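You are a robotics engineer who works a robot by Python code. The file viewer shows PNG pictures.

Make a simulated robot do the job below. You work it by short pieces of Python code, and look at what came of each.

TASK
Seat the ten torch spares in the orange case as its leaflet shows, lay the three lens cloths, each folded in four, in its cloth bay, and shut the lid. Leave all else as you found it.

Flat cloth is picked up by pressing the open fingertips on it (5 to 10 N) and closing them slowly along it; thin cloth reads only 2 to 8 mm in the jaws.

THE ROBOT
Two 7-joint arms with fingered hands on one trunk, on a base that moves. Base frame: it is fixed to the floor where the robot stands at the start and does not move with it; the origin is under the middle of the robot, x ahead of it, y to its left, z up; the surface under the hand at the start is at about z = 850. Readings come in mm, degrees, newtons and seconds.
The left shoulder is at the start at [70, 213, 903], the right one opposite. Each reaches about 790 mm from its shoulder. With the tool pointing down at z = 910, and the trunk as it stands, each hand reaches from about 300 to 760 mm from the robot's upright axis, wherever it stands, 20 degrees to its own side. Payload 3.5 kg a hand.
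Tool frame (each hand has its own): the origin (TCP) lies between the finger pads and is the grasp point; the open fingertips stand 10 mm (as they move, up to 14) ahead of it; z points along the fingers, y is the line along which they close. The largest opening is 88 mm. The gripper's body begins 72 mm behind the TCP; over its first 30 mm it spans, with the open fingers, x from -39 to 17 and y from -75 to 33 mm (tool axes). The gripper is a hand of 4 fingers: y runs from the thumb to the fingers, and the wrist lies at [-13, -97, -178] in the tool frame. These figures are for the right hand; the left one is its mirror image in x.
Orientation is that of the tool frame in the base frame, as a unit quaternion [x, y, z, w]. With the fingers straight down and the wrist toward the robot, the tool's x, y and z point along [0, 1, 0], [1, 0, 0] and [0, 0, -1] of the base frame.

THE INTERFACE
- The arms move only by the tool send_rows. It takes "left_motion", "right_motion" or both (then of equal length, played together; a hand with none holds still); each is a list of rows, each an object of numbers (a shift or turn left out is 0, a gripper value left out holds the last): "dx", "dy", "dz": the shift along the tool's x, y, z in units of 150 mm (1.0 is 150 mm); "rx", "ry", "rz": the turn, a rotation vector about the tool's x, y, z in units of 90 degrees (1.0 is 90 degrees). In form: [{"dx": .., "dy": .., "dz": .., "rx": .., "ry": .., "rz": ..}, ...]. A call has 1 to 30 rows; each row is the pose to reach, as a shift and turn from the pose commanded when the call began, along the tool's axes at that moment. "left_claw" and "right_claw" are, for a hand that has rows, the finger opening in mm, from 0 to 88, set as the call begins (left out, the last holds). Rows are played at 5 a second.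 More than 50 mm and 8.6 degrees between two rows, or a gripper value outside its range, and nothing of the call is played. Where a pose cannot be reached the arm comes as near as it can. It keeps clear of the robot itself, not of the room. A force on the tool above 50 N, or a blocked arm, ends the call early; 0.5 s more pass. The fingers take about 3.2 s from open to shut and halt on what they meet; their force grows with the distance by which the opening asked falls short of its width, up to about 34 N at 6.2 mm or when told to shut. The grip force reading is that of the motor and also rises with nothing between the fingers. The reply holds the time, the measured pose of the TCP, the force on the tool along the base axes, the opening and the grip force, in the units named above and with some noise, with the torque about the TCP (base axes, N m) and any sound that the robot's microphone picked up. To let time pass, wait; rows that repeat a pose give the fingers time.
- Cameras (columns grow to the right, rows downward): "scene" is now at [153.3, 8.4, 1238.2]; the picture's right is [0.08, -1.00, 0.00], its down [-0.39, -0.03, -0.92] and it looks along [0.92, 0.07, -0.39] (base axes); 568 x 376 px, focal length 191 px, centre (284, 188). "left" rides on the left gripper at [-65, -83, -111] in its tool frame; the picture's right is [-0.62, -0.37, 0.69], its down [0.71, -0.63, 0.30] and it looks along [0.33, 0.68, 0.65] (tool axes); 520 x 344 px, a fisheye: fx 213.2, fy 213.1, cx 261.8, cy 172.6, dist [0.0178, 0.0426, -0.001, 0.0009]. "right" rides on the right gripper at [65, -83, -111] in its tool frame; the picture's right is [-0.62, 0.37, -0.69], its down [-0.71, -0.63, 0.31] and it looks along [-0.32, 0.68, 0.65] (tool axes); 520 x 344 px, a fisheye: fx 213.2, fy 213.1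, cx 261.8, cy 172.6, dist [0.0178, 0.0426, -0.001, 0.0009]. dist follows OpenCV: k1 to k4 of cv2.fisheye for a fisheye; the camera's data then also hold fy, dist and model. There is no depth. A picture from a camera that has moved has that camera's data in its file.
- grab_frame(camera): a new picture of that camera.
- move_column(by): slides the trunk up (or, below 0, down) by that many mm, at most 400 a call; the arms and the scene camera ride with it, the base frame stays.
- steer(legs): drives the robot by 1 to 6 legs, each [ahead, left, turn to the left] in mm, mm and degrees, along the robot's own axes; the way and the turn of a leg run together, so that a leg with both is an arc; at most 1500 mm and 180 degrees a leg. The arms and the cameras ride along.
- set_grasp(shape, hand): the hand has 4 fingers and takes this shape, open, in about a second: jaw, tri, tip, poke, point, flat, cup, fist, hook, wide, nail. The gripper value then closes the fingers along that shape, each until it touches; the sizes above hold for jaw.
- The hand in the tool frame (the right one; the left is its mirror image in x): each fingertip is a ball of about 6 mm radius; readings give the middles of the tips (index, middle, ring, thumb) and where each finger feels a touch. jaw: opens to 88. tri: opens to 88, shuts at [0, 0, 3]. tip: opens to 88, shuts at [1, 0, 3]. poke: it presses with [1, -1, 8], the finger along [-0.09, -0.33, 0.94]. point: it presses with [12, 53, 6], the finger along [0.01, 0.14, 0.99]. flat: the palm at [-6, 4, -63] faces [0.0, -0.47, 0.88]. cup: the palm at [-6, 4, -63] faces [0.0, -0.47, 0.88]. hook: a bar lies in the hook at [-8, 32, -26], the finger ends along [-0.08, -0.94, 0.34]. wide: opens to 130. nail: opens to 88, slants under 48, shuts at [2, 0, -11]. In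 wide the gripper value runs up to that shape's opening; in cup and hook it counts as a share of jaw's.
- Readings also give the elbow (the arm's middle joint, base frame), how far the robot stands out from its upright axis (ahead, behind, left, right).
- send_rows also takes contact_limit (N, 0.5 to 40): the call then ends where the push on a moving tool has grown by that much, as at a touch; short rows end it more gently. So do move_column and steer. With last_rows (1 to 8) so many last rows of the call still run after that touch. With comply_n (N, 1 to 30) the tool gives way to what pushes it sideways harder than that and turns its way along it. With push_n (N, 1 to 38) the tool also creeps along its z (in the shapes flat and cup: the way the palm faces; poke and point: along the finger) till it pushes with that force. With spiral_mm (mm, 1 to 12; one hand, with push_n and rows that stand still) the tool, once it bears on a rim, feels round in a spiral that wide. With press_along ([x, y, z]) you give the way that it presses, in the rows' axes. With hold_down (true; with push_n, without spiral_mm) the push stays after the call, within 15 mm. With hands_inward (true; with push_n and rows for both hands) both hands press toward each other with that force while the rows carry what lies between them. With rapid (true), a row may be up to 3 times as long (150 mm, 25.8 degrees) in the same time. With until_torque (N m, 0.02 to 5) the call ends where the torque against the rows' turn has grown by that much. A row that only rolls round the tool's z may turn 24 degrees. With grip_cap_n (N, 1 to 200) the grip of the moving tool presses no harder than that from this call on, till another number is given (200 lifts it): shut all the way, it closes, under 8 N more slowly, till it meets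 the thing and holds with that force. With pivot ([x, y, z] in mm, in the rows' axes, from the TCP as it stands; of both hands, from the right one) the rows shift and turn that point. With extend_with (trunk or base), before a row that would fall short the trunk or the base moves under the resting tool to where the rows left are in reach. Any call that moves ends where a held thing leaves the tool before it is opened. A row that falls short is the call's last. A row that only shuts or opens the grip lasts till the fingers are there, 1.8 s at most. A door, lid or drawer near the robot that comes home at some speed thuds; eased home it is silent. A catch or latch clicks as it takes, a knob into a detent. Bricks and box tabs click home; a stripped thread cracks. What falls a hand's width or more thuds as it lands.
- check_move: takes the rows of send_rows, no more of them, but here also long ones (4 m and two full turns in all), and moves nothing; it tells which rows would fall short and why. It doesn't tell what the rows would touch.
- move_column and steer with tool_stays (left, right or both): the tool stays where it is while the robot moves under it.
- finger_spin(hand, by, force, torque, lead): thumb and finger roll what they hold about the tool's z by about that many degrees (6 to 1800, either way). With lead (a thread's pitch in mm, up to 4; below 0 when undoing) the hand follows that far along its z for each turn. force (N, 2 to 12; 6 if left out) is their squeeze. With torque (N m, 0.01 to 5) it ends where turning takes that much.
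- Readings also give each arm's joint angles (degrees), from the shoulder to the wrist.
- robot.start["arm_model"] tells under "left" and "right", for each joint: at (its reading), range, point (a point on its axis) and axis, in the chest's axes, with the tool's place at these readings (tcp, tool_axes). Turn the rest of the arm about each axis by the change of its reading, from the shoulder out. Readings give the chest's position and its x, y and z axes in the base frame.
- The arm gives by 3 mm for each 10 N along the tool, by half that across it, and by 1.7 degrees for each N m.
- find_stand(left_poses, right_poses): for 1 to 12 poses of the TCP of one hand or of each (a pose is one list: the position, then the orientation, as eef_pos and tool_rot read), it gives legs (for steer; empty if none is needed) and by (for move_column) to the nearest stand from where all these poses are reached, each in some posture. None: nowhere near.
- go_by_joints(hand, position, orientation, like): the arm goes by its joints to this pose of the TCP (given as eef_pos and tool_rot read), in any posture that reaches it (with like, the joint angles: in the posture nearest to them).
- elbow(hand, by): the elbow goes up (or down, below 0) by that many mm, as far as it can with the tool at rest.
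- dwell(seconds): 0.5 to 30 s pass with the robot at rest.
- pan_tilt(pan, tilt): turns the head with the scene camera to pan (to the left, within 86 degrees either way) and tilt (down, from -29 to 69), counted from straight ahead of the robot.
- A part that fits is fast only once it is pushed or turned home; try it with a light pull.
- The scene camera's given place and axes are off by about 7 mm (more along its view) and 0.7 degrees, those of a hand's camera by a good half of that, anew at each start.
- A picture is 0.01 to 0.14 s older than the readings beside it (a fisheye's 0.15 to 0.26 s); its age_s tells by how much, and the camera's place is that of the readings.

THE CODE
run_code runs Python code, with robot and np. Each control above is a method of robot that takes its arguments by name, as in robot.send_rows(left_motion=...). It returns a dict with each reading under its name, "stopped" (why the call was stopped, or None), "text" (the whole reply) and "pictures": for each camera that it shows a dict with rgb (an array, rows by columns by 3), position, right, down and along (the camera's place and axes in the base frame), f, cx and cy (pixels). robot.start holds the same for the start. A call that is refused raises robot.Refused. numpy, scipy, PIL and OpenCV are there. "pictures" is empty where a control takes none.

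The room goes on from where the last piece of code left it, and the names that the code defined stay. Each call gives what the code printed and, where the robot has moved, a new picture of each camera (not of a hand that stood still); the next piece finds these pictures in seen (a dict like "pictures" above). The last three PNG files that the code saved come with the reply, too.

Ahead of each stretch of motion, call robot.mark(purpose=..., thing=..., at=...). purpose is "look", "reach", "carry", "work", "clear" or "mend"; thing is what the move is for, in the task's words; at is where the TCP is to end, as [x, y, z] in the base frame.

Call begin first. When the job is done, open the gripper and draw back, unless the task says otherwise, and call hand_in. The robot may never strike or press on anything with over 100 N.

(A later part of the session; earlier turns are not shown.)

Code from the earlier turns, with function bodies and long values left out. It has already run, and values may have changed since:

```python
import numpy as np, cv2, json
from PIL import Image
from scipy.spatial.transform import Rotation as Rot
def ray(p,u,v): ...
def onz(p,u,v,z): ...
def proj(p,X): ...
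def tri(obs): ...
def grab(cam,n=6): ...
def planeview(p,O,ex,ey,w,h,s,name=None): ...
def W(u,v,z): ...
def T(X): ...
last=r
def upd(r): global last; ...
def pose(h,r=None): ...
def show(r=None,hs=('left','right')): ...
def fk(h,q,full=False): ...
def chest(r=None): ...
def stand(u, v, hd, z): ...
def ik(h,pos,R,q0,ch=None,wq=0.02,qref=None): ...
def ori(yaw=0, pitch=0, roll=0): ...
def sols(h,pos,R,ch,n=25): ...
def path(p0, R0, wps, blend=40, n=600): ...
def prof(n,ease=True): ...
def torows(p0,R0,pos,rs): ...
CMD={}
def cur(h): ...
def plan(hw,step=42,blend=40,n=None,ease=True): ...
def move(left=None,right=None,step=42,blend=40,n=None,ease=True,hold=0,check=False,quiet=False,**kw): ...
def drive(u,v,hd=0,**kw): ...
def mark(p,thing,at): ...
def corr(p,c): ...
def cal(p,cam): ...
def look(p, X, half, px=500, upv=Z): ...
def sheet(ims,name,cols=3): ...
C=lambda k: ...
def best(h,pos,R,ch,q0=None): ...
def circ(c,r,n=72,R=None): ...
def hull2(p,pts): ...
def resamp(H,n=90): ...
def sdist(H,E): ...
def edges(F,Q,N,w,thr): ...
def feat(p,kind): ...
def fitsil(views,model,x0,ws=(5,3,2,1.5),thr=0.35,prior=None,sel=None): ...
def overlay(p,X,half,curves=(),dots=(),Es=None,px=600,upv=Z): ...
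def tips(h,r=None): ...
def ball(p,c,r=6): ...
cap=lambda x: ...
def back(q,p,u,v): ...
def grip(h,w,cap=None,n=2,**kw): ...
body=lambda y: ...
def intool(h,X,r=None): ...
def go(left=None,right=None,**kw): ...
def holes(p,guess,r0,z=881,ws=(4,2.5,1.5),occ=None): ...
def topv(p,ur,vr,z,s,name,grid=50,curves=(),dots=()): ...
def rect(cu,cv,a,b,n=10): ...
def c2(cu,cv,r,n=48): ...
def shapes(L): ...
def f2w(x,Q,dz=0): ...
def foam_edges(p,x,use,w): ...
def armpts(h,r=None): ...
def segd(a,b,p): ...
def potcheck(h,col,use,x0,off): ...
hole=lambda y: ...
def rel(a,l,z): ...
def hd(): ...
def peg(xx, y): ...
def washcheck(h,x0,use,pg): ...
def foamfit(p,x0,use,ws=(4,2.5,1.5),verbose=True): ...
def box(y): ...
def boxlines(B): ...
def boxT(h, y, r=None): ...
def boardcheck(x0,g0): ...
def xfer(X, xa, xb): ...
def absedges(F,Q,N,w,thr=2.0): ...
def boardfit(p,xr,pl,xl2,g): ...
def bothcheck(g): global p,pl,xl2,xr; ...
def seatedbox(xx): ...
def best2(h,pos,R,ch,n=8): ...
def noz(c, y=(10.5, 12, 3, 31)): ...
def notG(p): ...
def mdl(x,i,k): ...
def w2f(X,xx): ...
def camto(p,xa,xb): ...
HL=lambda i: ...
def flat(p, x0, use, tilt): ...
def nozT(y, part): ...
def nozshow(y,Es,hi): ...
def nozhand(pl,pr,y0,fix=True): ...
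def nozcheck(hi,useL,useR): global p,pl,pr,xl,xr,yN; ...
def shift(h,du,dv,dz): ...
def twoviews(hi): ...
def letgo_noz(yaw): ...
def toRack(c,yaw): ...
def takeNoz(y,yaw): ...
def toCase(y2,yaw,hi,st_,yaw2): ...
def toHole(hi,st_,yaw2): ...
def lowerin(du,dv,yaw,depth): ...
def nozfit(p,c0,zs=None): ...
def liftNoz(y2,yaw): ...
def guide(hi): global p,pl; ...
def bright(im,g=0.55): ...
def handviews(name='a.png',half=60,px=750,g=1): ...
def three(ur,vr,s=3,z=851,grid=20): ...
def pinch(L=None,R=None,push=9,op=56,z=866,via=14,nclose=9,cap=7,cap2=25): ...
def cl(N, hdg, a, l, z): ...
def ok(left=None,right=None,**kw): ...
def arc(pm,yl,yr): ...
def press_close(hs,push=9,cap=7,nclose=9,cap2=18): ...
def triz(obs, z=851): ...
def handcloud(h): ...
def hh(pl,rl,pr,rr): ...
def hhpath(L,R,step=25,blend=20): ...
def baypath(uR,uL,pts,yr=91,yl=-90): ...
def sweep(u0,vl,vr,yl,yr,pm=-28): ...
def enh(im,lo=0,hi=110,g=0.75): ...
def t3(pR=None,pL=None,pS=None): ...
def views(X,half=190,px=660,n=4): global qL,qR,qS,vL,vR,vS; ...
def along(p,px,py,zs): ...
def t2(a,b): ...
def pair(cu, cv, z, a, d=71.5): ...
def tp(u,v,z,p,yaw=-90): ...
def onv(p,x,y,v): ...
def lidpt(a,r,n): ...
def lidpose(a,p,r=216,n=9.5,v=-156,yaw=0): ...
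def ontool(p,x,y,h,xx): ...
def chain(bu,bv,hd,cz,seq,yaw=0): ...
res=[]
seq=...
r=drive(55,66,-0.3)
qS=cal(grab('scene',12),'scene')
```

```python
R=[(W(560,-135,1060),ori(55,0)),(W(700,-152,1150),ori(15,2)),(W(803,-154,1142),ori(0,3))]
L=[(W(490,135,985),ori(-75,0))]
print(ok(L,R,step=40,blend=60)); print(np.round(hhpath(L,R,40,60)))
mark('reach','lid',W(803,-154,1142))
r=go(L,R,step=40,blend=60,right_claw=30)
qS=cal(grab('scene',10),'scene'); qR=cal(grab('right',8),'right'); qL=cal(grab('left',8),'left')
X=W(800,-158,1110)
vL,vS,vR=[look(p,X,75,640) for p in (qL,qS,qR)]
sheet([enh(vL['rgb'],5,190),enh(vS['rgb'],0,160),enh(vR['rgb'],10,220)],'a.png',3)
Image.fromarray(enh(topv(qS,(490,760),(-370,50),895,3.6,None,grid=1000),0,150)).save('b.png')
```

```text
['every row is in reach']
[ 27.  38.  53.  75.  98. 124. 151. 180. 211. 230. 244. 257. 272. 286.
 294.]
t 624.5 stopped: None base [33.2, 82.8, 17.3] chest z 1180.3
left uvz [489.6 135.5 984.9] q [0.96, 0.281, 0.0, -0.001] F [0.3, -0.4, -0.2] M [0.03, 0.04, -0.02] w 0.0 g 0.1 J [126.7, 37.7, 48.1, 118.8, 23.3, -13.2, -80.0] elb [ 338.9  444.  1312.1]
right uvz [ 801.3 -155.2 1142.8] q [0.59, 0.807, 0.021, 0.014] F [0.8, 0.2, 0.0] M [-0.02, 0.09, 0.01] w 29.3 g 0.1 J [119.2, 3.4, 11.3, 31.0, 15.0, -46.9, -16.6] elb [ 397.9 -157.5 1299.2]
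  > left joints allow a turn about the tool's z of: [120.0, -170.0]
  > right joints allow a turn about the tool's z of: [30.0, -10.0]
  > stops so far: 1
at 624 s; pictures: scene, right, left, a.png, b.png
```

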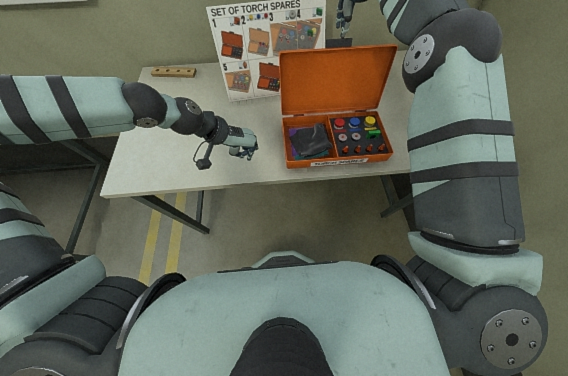

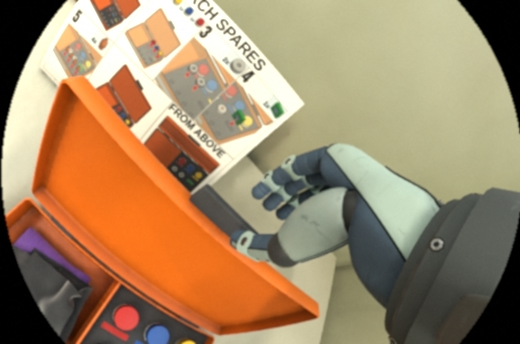

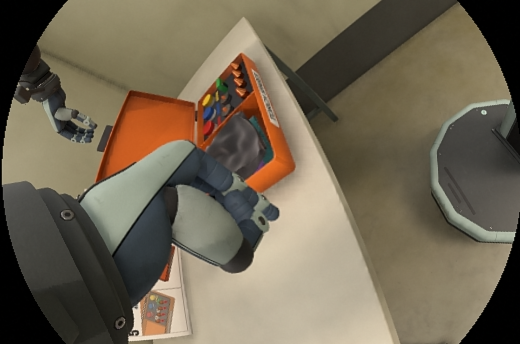

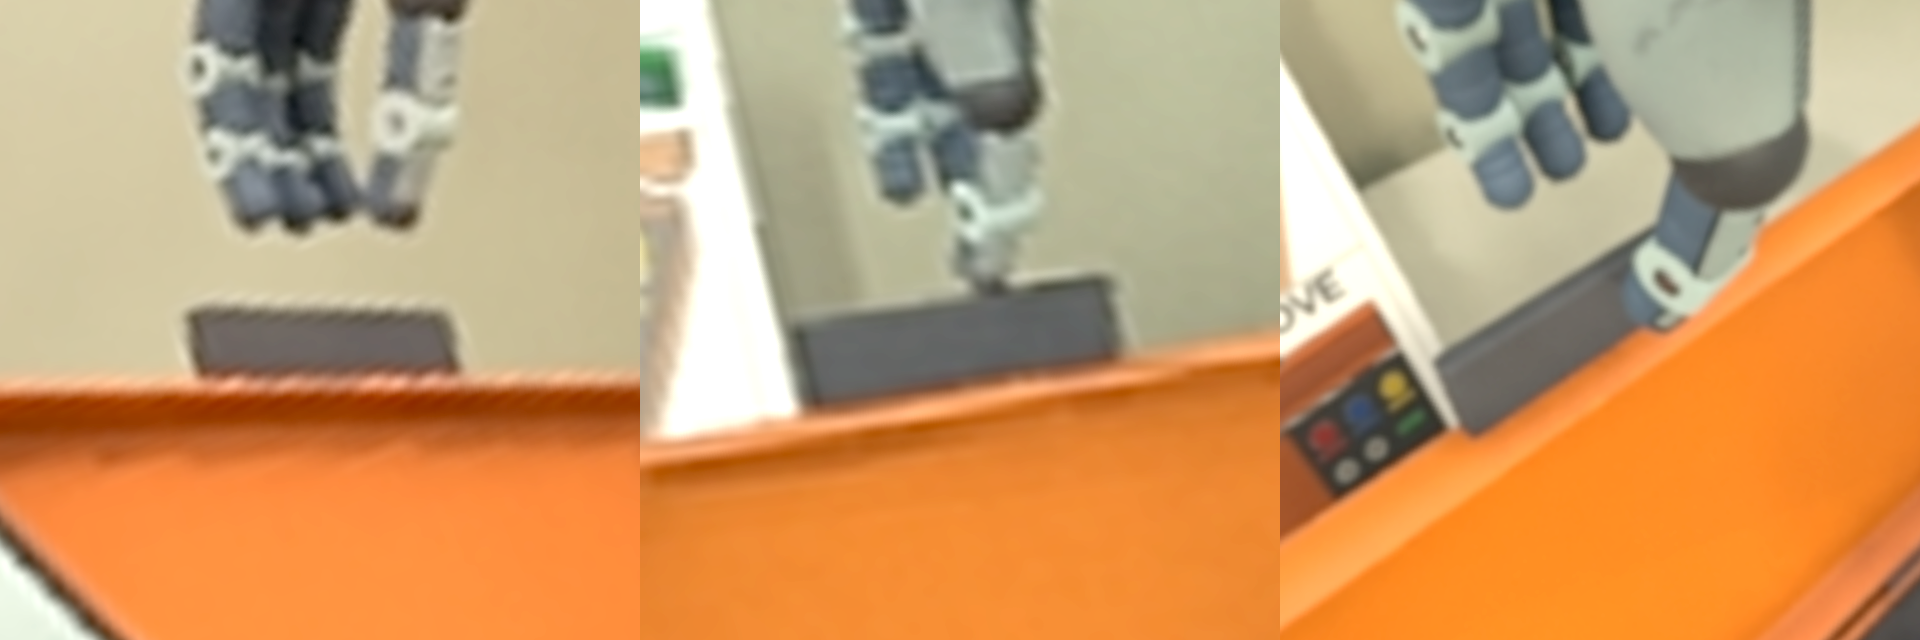

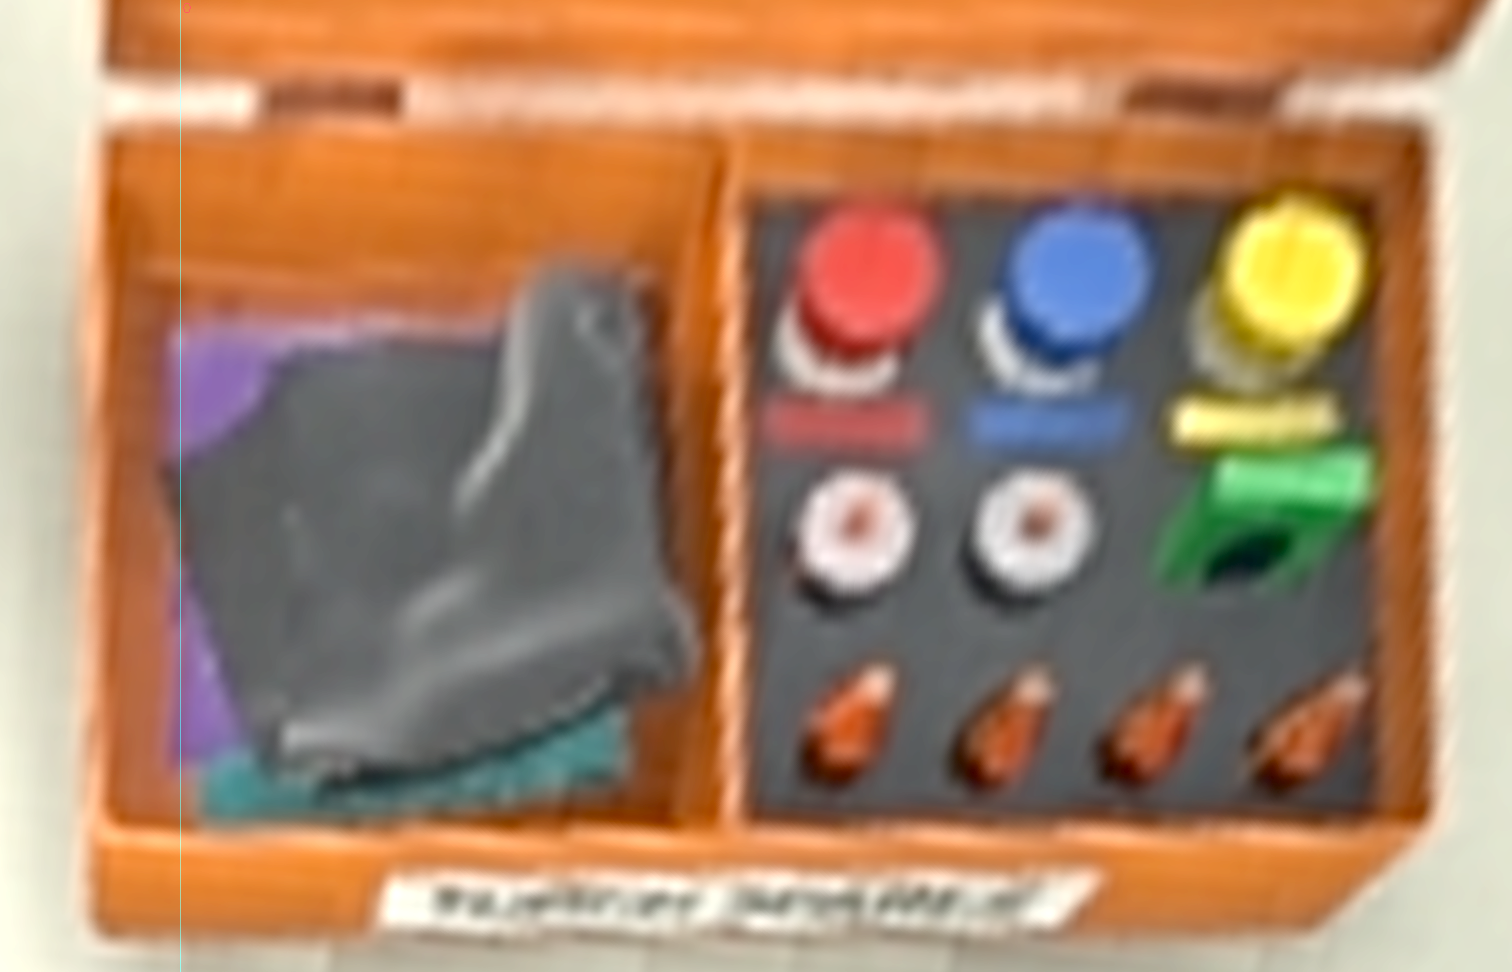

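```python
print('tab TL front',t3((160,375),(198,311),(156,324)),' L+S only',t3(None,(198,311),(156,324)))
print('tab TR front',t3(None,(447,314),(472,281)))
print('tab BL front R', [T(onz(vR,197,436,z+0)).tolist() for z in (1088,1092,1096)])
print('thumb',t3((368,303),(393,208),(345,272)),' L+S',t3(None,(393,208),(345,272)))
print('index',t3((227,185),(252,208),(260,182)),' L+S',t3(None,(252,208),(260,182)))
print('kin',[T(pose('right')[0]+pose('right')[1].apply(t)).tolist() for t in last['right_fingertips']])
Image.fromarray(enh(look(qR,W(985,20,985),230,1300)['rgb'],10,255)).save('a.png')
Image.fromarray(enh(look(qR,W(725,-100,902),130,1000)['rgb'],10,230)).save('b.png')
```

```text
tab TL front (array([ 806.2, -121.3, 1112.4]), [2.7, 3.9, 1.5])  L+S only (array([ 801.9, -120.4, 1112.8]), [2.3, 2.3])
tab TR front (array([ 798.8, -197.1, 1113.1]), [1.6, 1.6])
tab BL front R [[804.6, -123.3, 1088.0], [802.4, -122.4, 1092.0], [800.2, -121.5, 1096.0]]
thumb (array([ 779.3, -157.2, 1134.3]), [3.4, 3.4, 1.8])  L+S (array([ 773. , -154.9, 1135.1]), [0.7, 0.7])
index (array([ 822.3, -152.3, 1137.7]), [2.2, 2.8, 1.6])  L+S (array([ 817.9, -150.7, 1137.8]), [1.5, 1.5])
kin [[822.8, -150.1, 1140.1], [821.3, -163.9, 1141.1], [822.7, -177.9, 1143.2], [780.9, -154.8, 1139.0]]
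at 624 s; pictures: a.png, b.png
```

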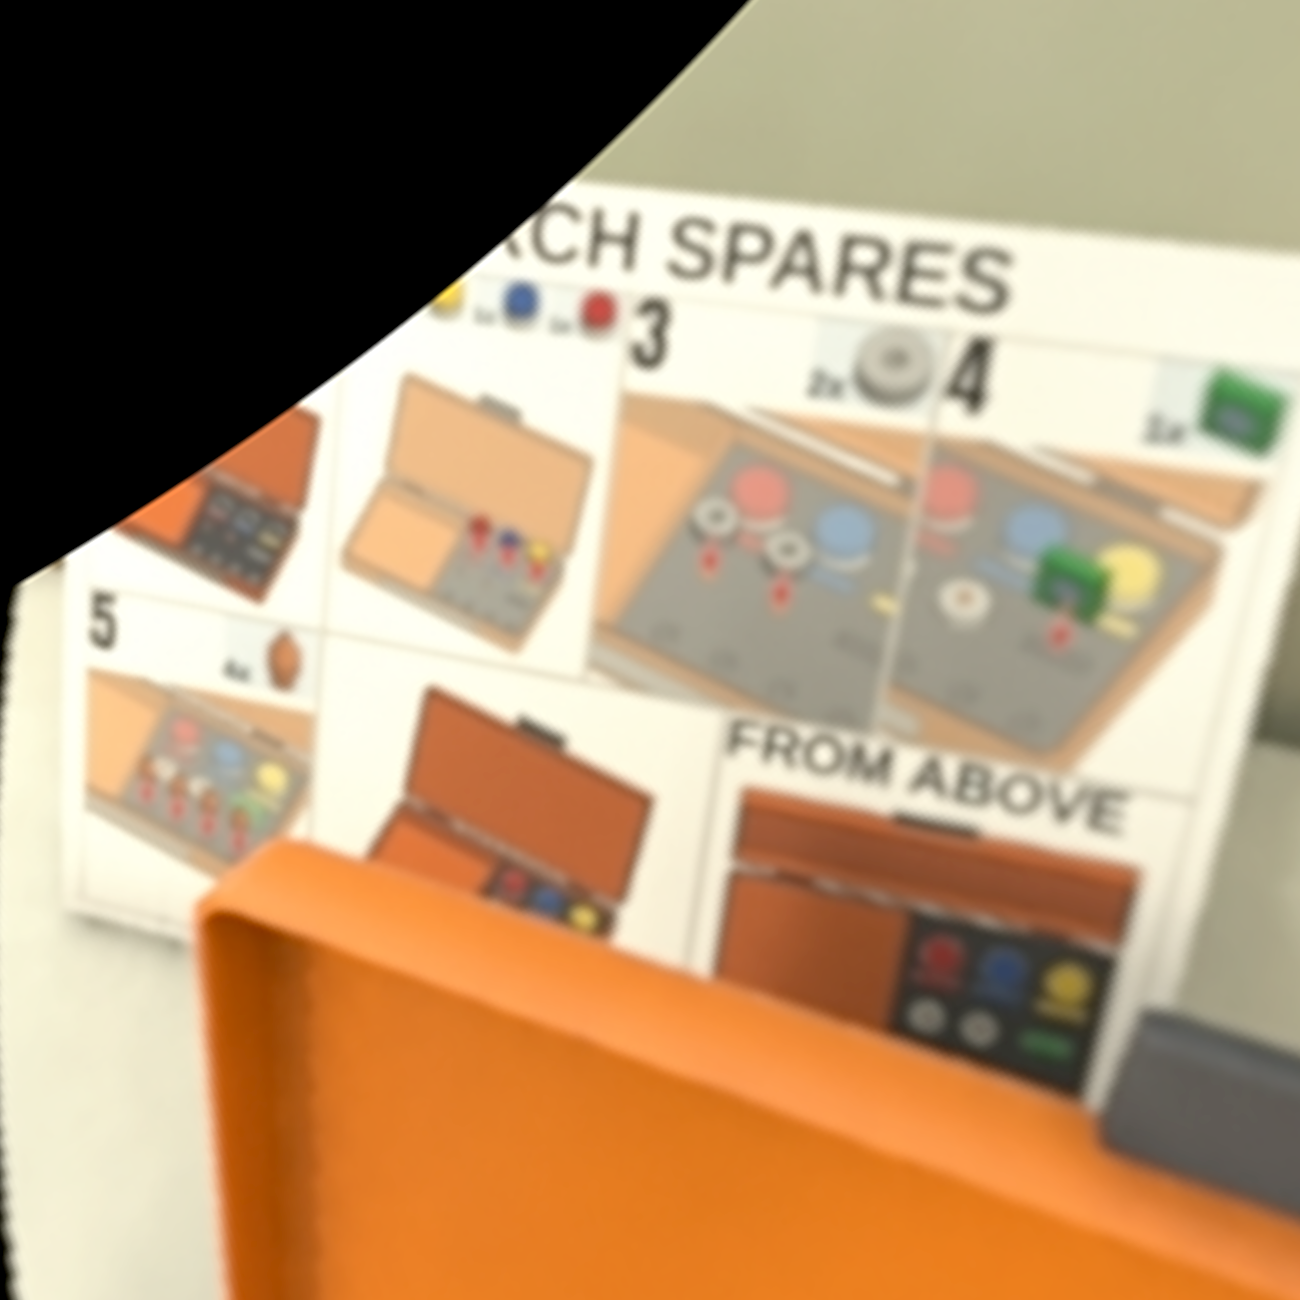

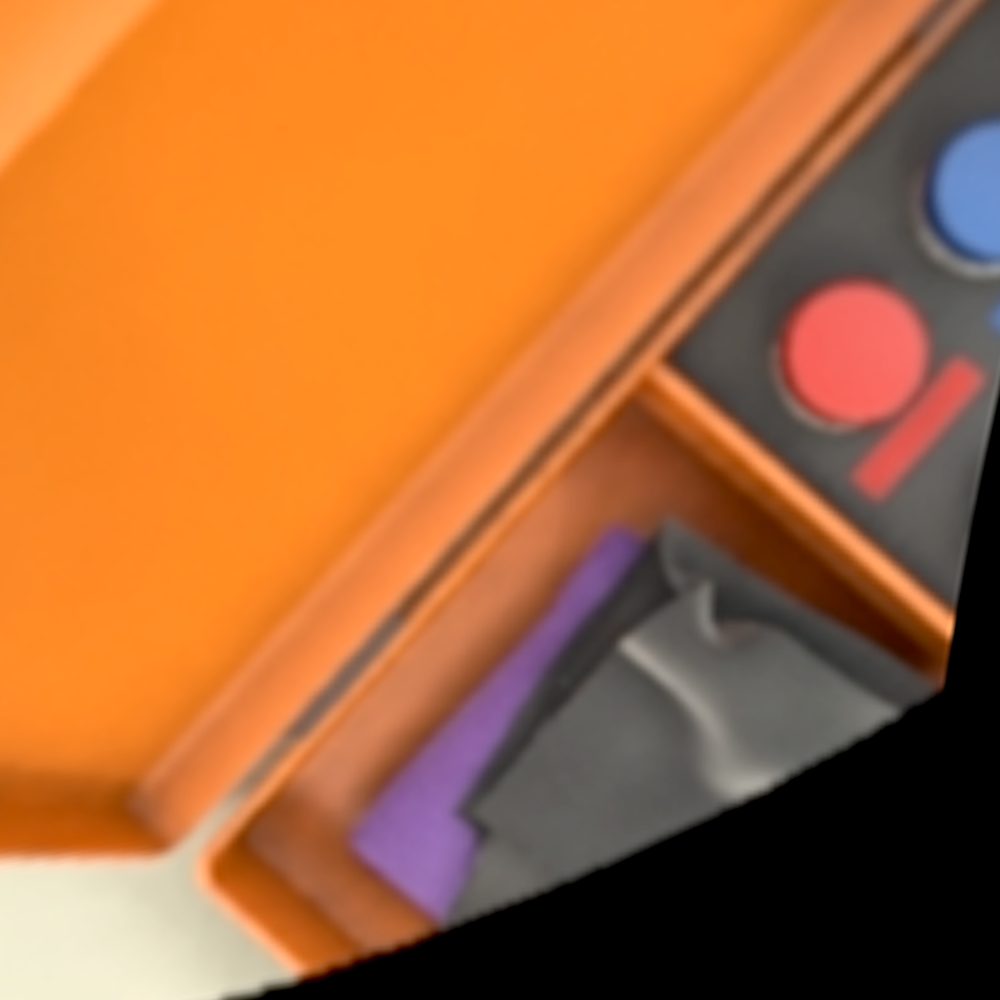

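```python
HU,HZ=728,902
pit=lambda a: float(np.interp(a,[0,15,30,45,60,75,90,108.5],[42,38,31,23,16,11,7,3]))
def cage(a,r,n,v=-155): return lidpose(a,pit(a),r=r,n=n,v=v)
p0=cage(108.5,208,6.5); print(T(p0[0]))
arc1=[cage(a,float(np.interp(a,[60,81,108.5],[215,214,210])),float(np.interp(a,[100,108.5],[10,8]))) for a in np.linspace(106,60,13)]
print(ok(None,[p0]+arc1,step=14,blend=6))
mark('reach','lid',p0[0])
r=go(None,[p0],step=12)
qR=cal(grab('right',4),'right'); qL=cal(grab('left',6),'left')
X=W(800,-158,1105)
sheet([enh(look(qL,X,60,700)['rgb'],5,190),enh(look(qR,X,60,700)['rgb'],10,220)],'a.png',2)
```

```text
[ 800.  -155.  1100.2]
['every row is in reach']
t 626.4 stopped: None base [33.2, 82.8, 17.3] chest z 1180.3
right uvz [ 800.7 -153.9 1100.5] q [0.59, 0.807, 0.023, 0.017] F [0.5, 0.1, -0.1] M [0.0, 0.04, 0.02] w 29.3 g 0.1 J [119.6, 5.0, 13.1, 40.6, 14.9, -37.4, -16.7] elb [ 396.7 -165.3 1301. ]
  > right joints allow a turn about the tool's z of: [30.0, -20.0]
  > stops so far: 1
at 626 s; pictures: scene, right, a.png
```

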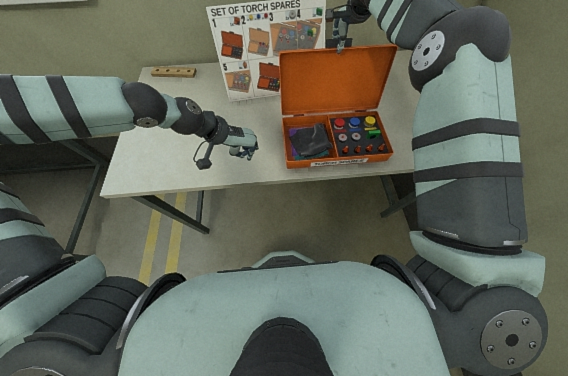

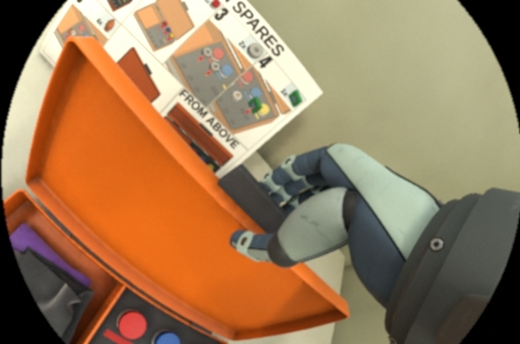

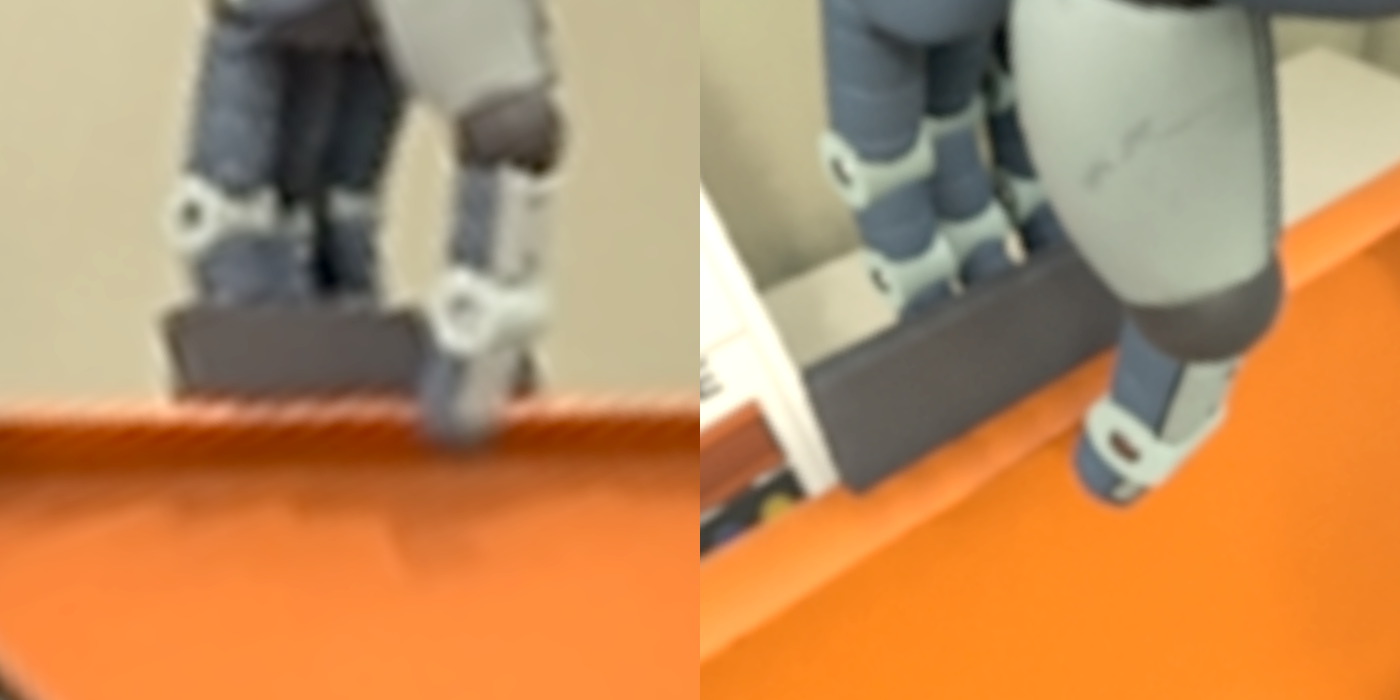

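```python
mark('work','lid',arc1[-1][0])
r=go(None,arc1[:3],step=5,ease=False,blend=5,right_claw=16,grip_cap_n=5,contact_limit=7)
if not r['stopped'] and np.linalg.norm(np.array(r['right_force'])-[0.5,0.1,-0.1])<4:
    r=go(None,arc1[3:],step=12,blend=6)
print([l for l in r['text'].split('\n') if 'sound' in l or 'touch' in l])
qR=cal(grab('right',4),'right'); qL=cal(grab('left',6),'left')
X=pose('right')[0]
sheet([enh(look(qL,X,60,700)['rgb'],5,190),enh(look(qR,X,60,700)['rgb'],10,220)],'a.png',2)
```

```text
t 628.7 stopped: None base [33.2, 82.8, 17.3] chest z 1180.3
right uvz [ 767.9 -154.7 1113.1] q [0.589, 0.807, 0.034, 0.027] F [0.9, 0.3, 0.8] M [0.0, 0.11, 0.03] w 18.2 g 4.6 J [130.9, 8.4, 14.4, 60.7, 15.9, -27.2, -16.5] elb [ 366.  -181.9 1351. ]
  > right_touch: [[5.1, 9.4, 2.3], [-9.9, 10.0, 2.4], [-22.8, 9.3, -1.1], [-2.1, -12.7, 7.8]]
  > right joints allow a turn about the tool's z of: [60.0, -50.0]
  > stops so far: 1
t 630.4 stopped: stopped in row 7 (right hand): the held thing left the tool; the commanded pose is now the measured one base [33.2, 82.8, 17.3] chest z 1181.2
right uvz [ 701.8 -155.9 1116.5] q [0.588, 0.805, 0.069, 0.046] F [0.5, 0.1, 0.0] M [-0.01, 0.05, 0.01] w 14.6 g 0.2 J [145.4, 15.8, 16.4, 89.5, 18.3, -9.0, -16.0] elb [ 311.5 -218.  1400.9]
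  > right joints allow a turn about the tool's z of: [80.0, -90.0]
  > stops so far: 1
  > stopped in row 7 (right hand): the held thing left the tool; the commanded pose is now the measured one
[]
at 630 s; pictures: scene, right, a.png
```

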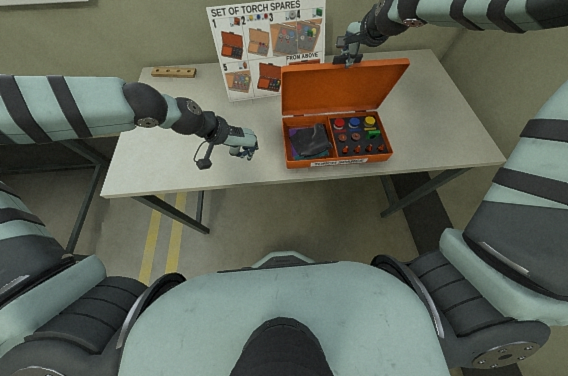

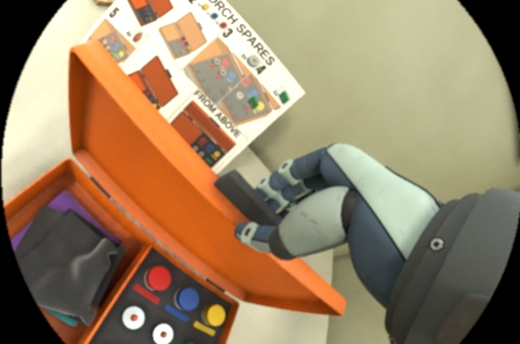

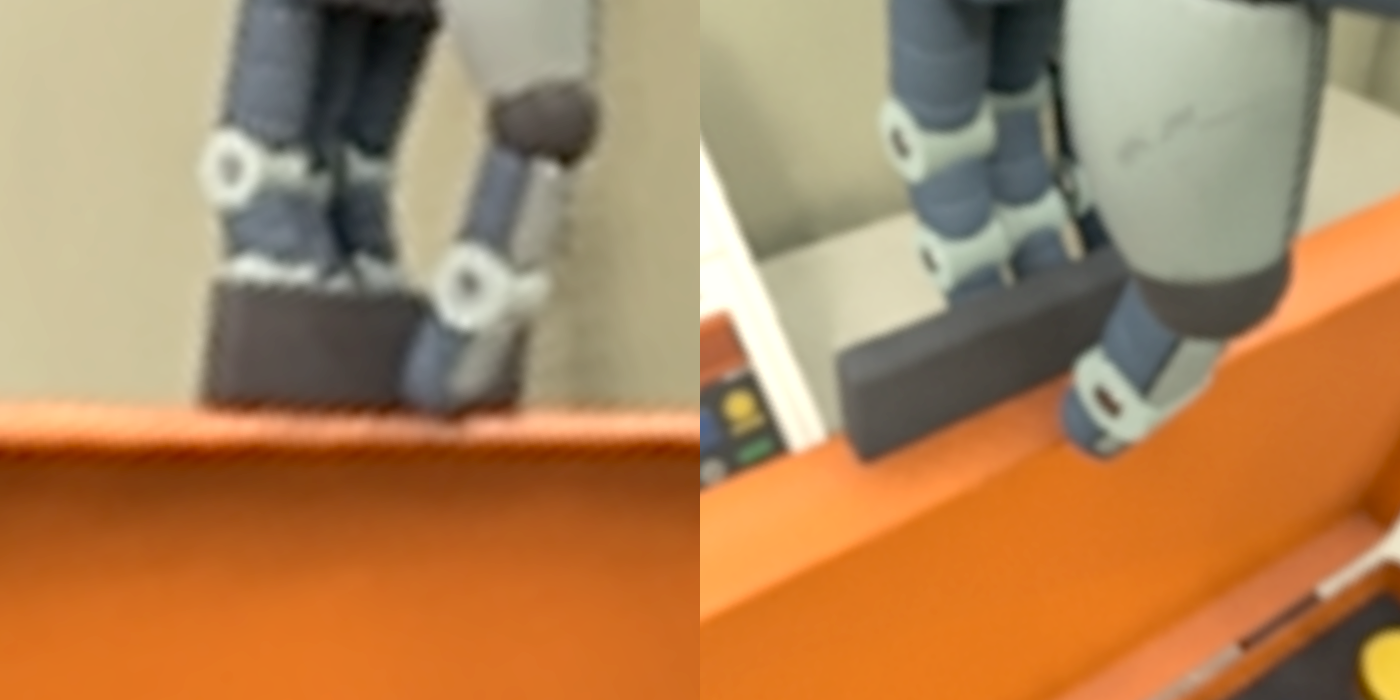

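```python
vr=look(qR,X,60,700); vl=look(qL,X,60,700)
print([l for l in r['text'].split('\n') if 'right_' in l])
def onv(p,x,y,v):
    o,d=ray(p,x,y); a=T(o)[1]; b=T(o+d*1000)[1]; return T(o+d*1000*(v-a)/(b-a))
for vv in (-120,-124):
    print(vv,'top back',onv(vr,138,353,vv),'top front',onv(vr,146,384,vv),'bottom front',onv(vr,166,463,vv),'bottom back?',onv(vr,146,428,vv))
print('thumb',onv(vr,392,425,-156),'kin',[T(pose('right')[0]+pose('right')[1].apply(t)).tolist() for t in last['right_fingertips']])
print('L: thumb',onv(vl,432,385,-156),'tab TL',onv(vl,222,287,-122),'tab BL',onv(vl,205,405,-122))
vb=look(qR,W(715,-60,1000),170,1000); Image.fromarray(enh(vb['rgb'],10,230)).save('a.png')
```

```text
['right_eef_pos: [716.0, 64.9, 1116.5]', 'right_tool_rot: [0.588, 0.805, 0.069, 0.046]', 'right_force: [0.5, 0.1, 0.0]', 'right_moment: [-0.01, 0.05, 0.01]', 'right_gripper_width: 14.6', 'right_grip_force: 0.2', 'right_shape: jaw', 'right_fingertips: [[5.4, 14.1, 3.3], [-9.1, 13.4, 2.1], [-22.9, 14.3, 0.4], [-0.5, -14.1, 3.5]]', 'right_joint angles: [145.4, 15.8, 16.4, 89.5, 18.3, -9.0, -16.0]', 'right_elbow: [363.0, -113.0, 1400.9]']
-120 top back [ 703.9 -120.  1131.1] top front [ 702.9 -120.  1125.8] bottom front [ 700.4 -120.  1111. ] bottom back? [ 707.2 -120.  1113.1]
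-124 top back [ 716.9 -124.  1120.3] top front [ 715.8 -124.  1114.3] bottom front [ 713.  -124.  1097.6] bottom back? [ 720.7 -124.  1100. ]
thumb [ 689.4 -156.  1108.6] kin [[716.3, -150.4, 1115.6], [715.4, -165.0, 1116.6], [716.0, -178.8, 1118.3], [688.5, -156.3, 1110.7]]
L: thumb [ 684.1 -156.  1110.2] tab TL [ 700.4 -122.  1125.5] tab BL [ 704.1 -122.  1106.5]
at 630 s; pictures: a.png
```

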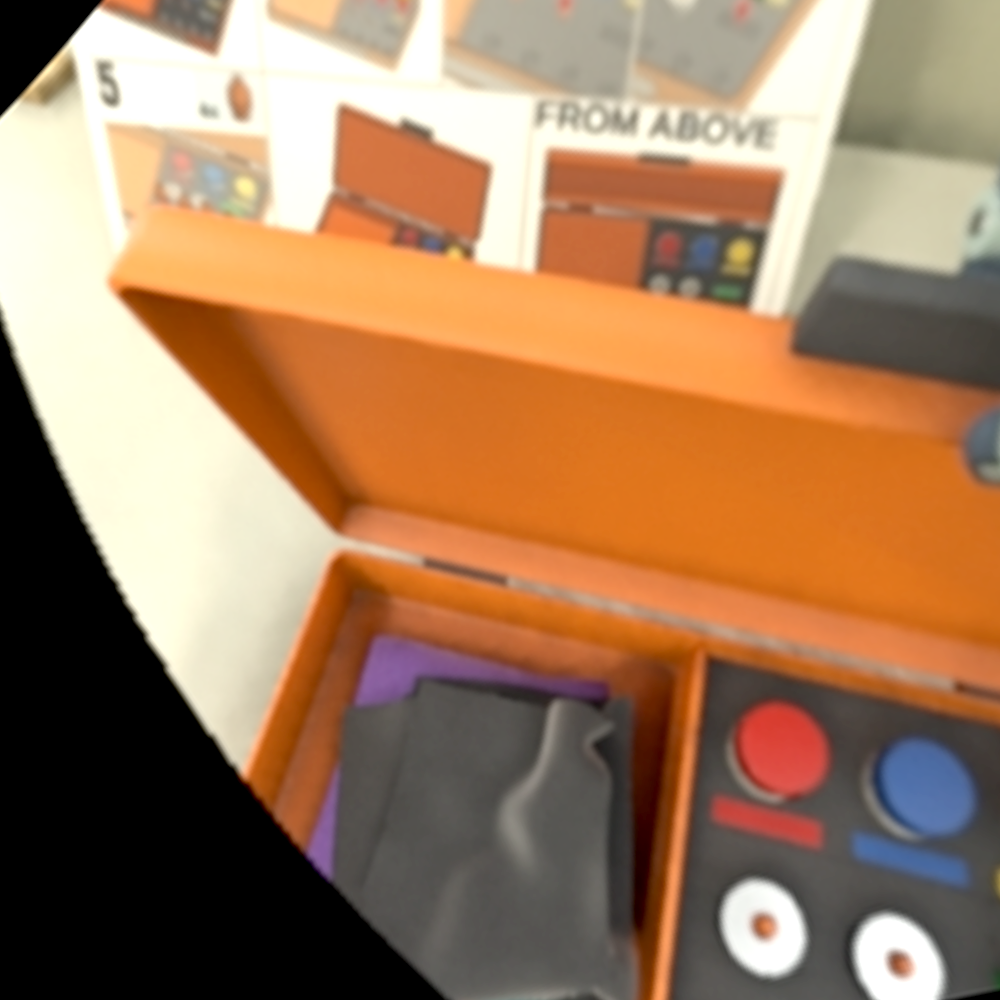

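```python
arc2=[cage(a,float(np.interp(a,[55,83],[216,214])),10) for a in np.linspace(79,55,7)]
mark('work','lid',arc2[-1][0])
r=go(None,arc2,step=12,blend=6)
print([l for l in r['text'].split('\n') if 'sound' in l or 'touch' in l])
qR=cal(grab('right',4),'right'); qL=cal(grab('left',6),'left')
X=pose('right')[0]
vl,vr=look(qL,X,60,700),look(qR,X,60,700)
sheet([enh(vl['rgb'],5,190),enh(vr['rgb'],10,220)],'a.png',2)
```

```text
t 633.6 stopped: None base [33.2, 82.8, 17.3] chest z 1181.2
right uvz [ 611.9 -155.  1087.5] q [0.581, 0.798, 0.128, 0.094] F [-0.4, -0.1, 0.0] M [-0.03, 0.04, -0.01] w 16.3 g 0.0 J [157.0, 21.8, 13.0, 121.4, 17.8, 19.2, -13.2] elb [ 260.6 -249.1 1425. ]
  > right_touch: [-, -, -, [0.1, -10.3, 0.0]]
  > right joints allow a turn about the tool's z of: [220.0, -220.0]
  > stops so far: 1
['right_touch: [-, -, -, [0.1, -10.3, 0.0]]']
at 634 s; pictures: scene, right, a.png
```

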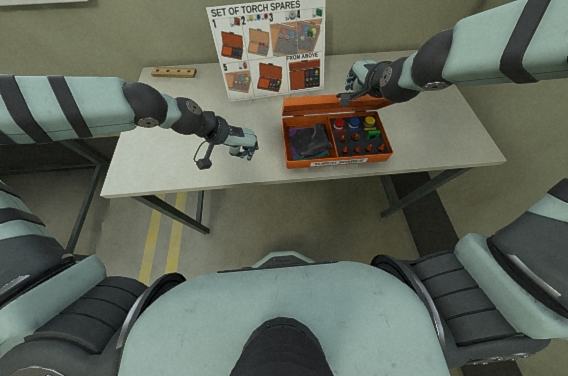

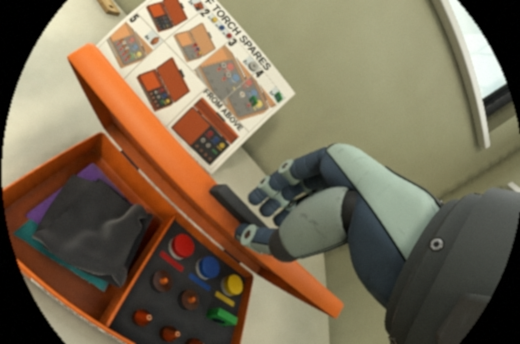

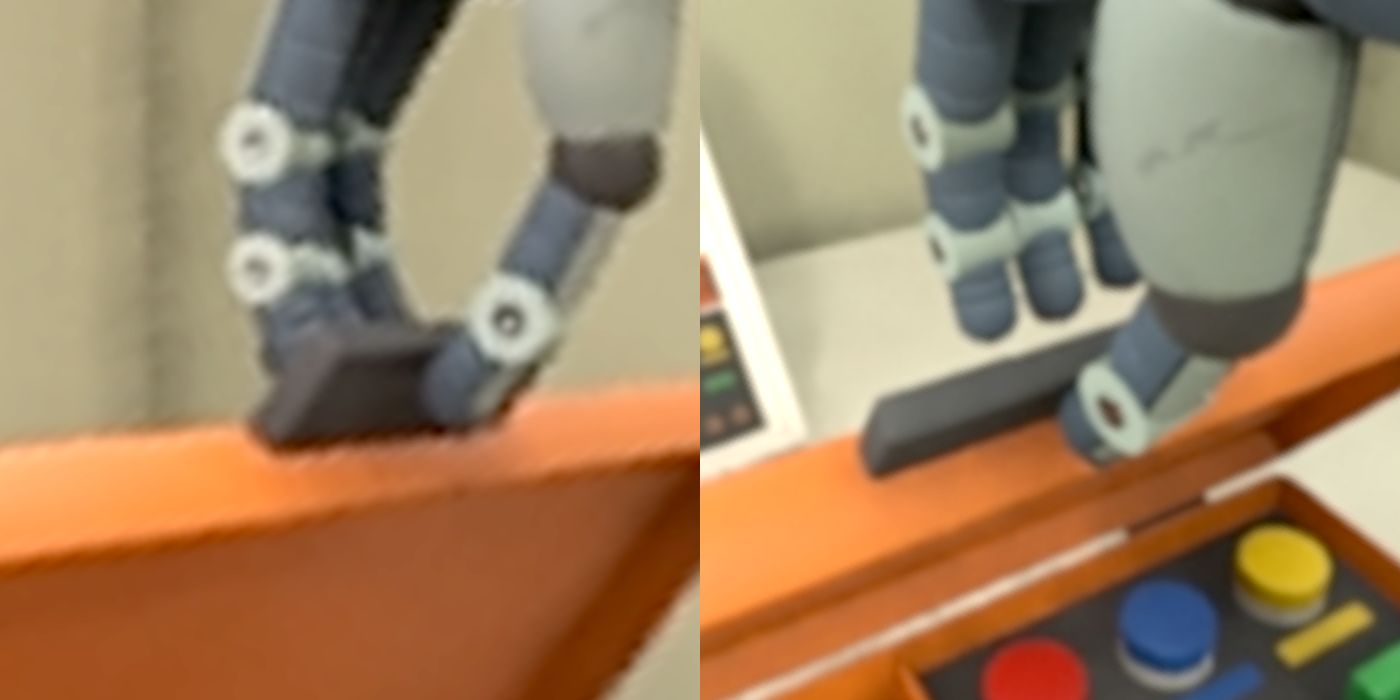

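```python
def oncyl(p,x,y,r=204.5):
    o,d=ray(p,x,y); a=np.array(T(o),float); b=(np.array(T(o+d*1000),float)-a)/1000
    ts=np.arange(20,700,0.2); P=a+ts[:,None]*b; rr=np.hypot(P[:,0]-HU,P[:,2]-HZ); i=np.argmax(rr<r); q=P[i]
    return round(float(np.degrees(np.arctan2(q[2]-HZ,HU-q[0]))),1),round(q[1])
print('R rim',oncyl(vr,5,617),oncyl(vr,300,497),'top',oncyl(vr,5,485),oncyl(vr,150,443),'tab front',oncyl(vr,178,477),'tab back',oncyl(vr,160,445))
print('L rim',oncyl(vl,5,575),oncyl(vl,400,497),'top',oncyl(vl,5,440),oncyl(vl,600,392),'tab front',oncyl(vl,275,448),'tab back',oncyl(vl,250,422))
th=T(pose('right')[0]+pose('right')[1].apply(last['right_fingertips'][3])); print('thumb',th,np.degrees(np.arctan2(th[2]-HZ,HU-th[0])),np.hypot(th[2]-HZ,HU-th[0]))
def thumbpose(a,r,n,w,v=-155):
    u,z=lidpt(a,r,n); o=ori(0,pit(a)); return (W(u,v,z)-o.apply([0,-(w/2+6.3),3]),o)
print(T(thumbpose(55,220,-3.4,16)[0]))
```

```text
R rim (52.9, -91) (53.1, -141) top (58.4, -97) (58.1, -121) tab front (56.1, -123) tab back (57.9, -122)
L rim (50.9, -45) (51.8, -154) top (58.3, -72) (58.3, -277) tab front (56.1, -134) tab back (58.2, -136)
thumb [ 598.2 -154.9 1079.8] 53.86929454825873 220.13832015348888
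[ 611.7 -155.  1087.6]
at 634 s; pictures: none, as the robot has not moved
```

```python
pit=lambda a: float(np.interp(a,[0,15,30,45,52.3],[40,36,30,22,18.3]))
A=[50.5,47.5,44,40,36,32,28,24,20,16.5,13,10,7.5,5.5,4,3]
Ws=[min(38,16.3+27*0.2*(i+1)) for i in range(len(A))]
PP=[thumbpose(a,220,float(np.interp(a,[0,52],[4,6])),w) for a,w in zip(A,Ws)]
rows=torows(*cur('right'),np.array([p[0] for p in PP]),Rot.concatenate([p[1] for p in PP]))
t=robot.check_move(right_motion=rows)['text']; print(t)
if 'every row is in reach' in t:
    mark('work','lid',PP[-1][0])
    r=upd(robot.send_rows(right_motion=rows,right_claw=38)); CMD.clear(); show(r,('right',))
    print([l for l in r['text'].split('\n') if 'sound' in l or 'touch' in l])
    qR=cal(grab('right',4),'right'); qL=cal(grab('left',6),'left')
    X=pose('right')[0]
    vl,vr=look(qL,X,70,700),look(qR,X,70,700)
    sheet([enh(vl['rgb'],5,190),enh(vr['rgb'],10,220)],'a.png',2)
```

```text
every row is in reach
right fingertips at the last pose, as now bent (base frame): [[560.0, 21.0, 942.0], [564.0, 8.0, 942.0], [566.0, -6.0, 945.0], [540.0, 10.0, 924.0]]
t 637.6 stopped: None base [33.2, 82.8, 17.3] chest z 1180.7
right uvz [ 526.8 -155.7  935.5] q [0.556, 0.76, 0.271, 0.199] F [-0.3, 0.0, -1.6] M [-0.02, -0.02, 0.02] w 38.9 g 0.1 J [60.5, 59.7, 59.9, 135.3, -84.4, 48.9, -153.2] elb [ 266.7 -387.4 1083.9]
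  > right_touch: [-, -, -, [0.0, -24.2, -7.2]]
  > right joints allow a turn about the tool's z of: [0.0, -130.0]
  > stops so far: 1
['right_touch: [-, -, -, [0.0, -24.2, -7.2]]']
at 638 s; pictures: scene, right, a.png
```

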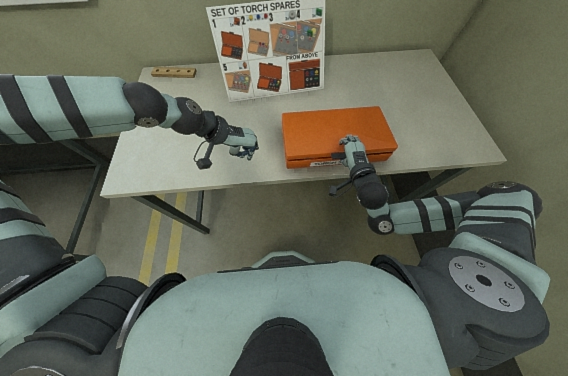

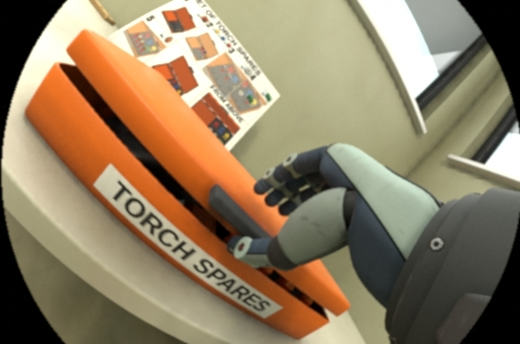

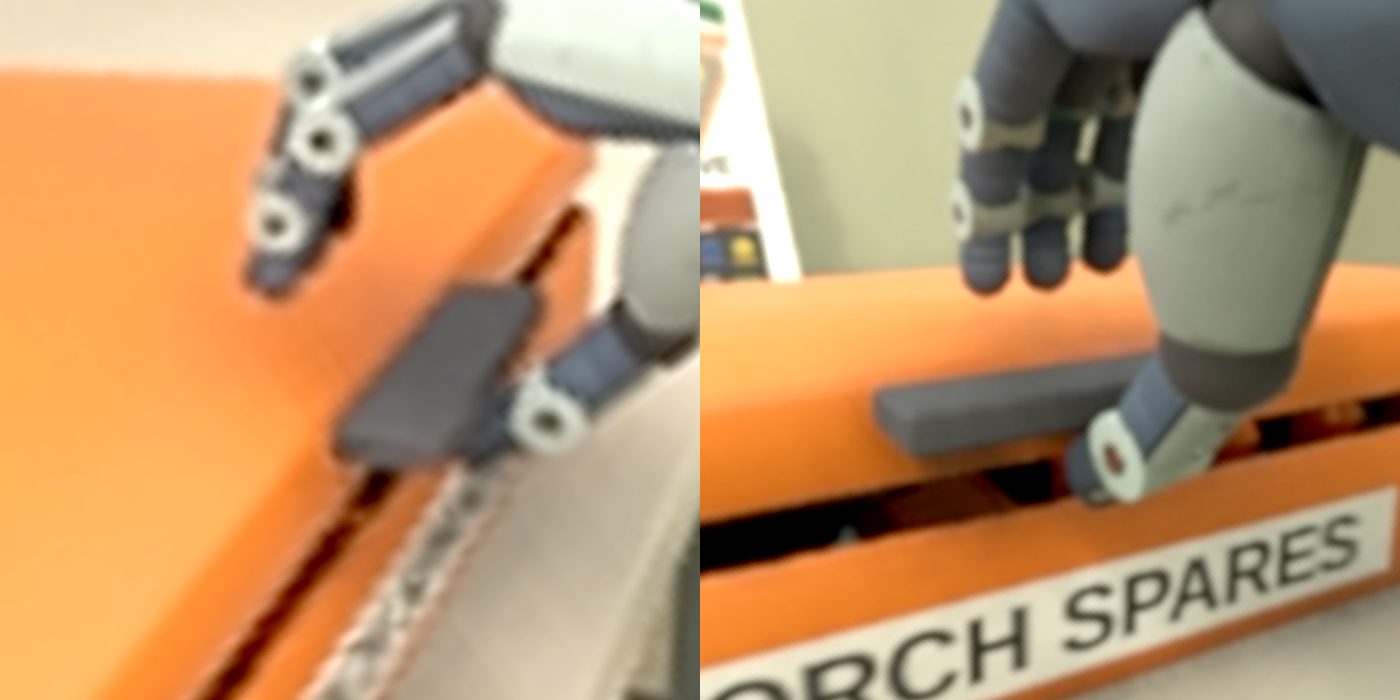

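```python
o=ori(0,40)
R=[(W(526,-155.5,903),o)]
print(ok(None,R,n=18,ease=False))
mark('work','lid',W(526,-155.5,910))
r=go(None,R,n=18,ease=False,contact_limit=9)
print([l for l in r['text'].split('\n') if 'sound' in l or 'touch' in l or 'click' in l])
qR=cal(grab('right',4),'right'); qL=cal(grab('left',6),'left')
X=pose('right')[0]
vl,vr=look(qL,X,70,700),look(qR,X,70,700)
sheet([enh(vl['rgb'],5,190),enh(vr['rgb'],10,220)],'a.png',2)
```

```text
['every row is in reach']
t 641.3 stopped: stopped in row 16 (right hand): the force on the tool changed by as much as was asked; the commanded pose now lies on the row's line, as far along as the tool got base [33.2, 82.8, 17.3] chest z 1182.0
right uvz [ 527.  -155.8  916.3] q [0.555, 0.756, 0.279, 0.204] F [0.8, -0.4, 4.2] M [-0.03, -0.08, -0.02] w 37.4 g 0.1 J [41.9, 60.6, 79.3, 131.7, -76.1, 43.5, -152.8] elb [ 235.1 -387.8 1052. ]
  > right_touch: [[4.7, 21.1, 7.3], [-10.4, 24.5, 10.0], -, -]
  > right joints allow a turn about the tool's z of: [10.0, -120.0]
  > heard: click
  > stops so far: 1
  > stopped in row 16 (right hand): the force on the tool changed by as much as was asked; the commanded pose now lies on the row's line, as far along as the tool got
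['right_touch: [[4.7, 21.1, 7.3], [-10.4, 24.5, 10.0], -, -]', 'heard: click']
at 641 s; pictures: scene, right, a.png
```

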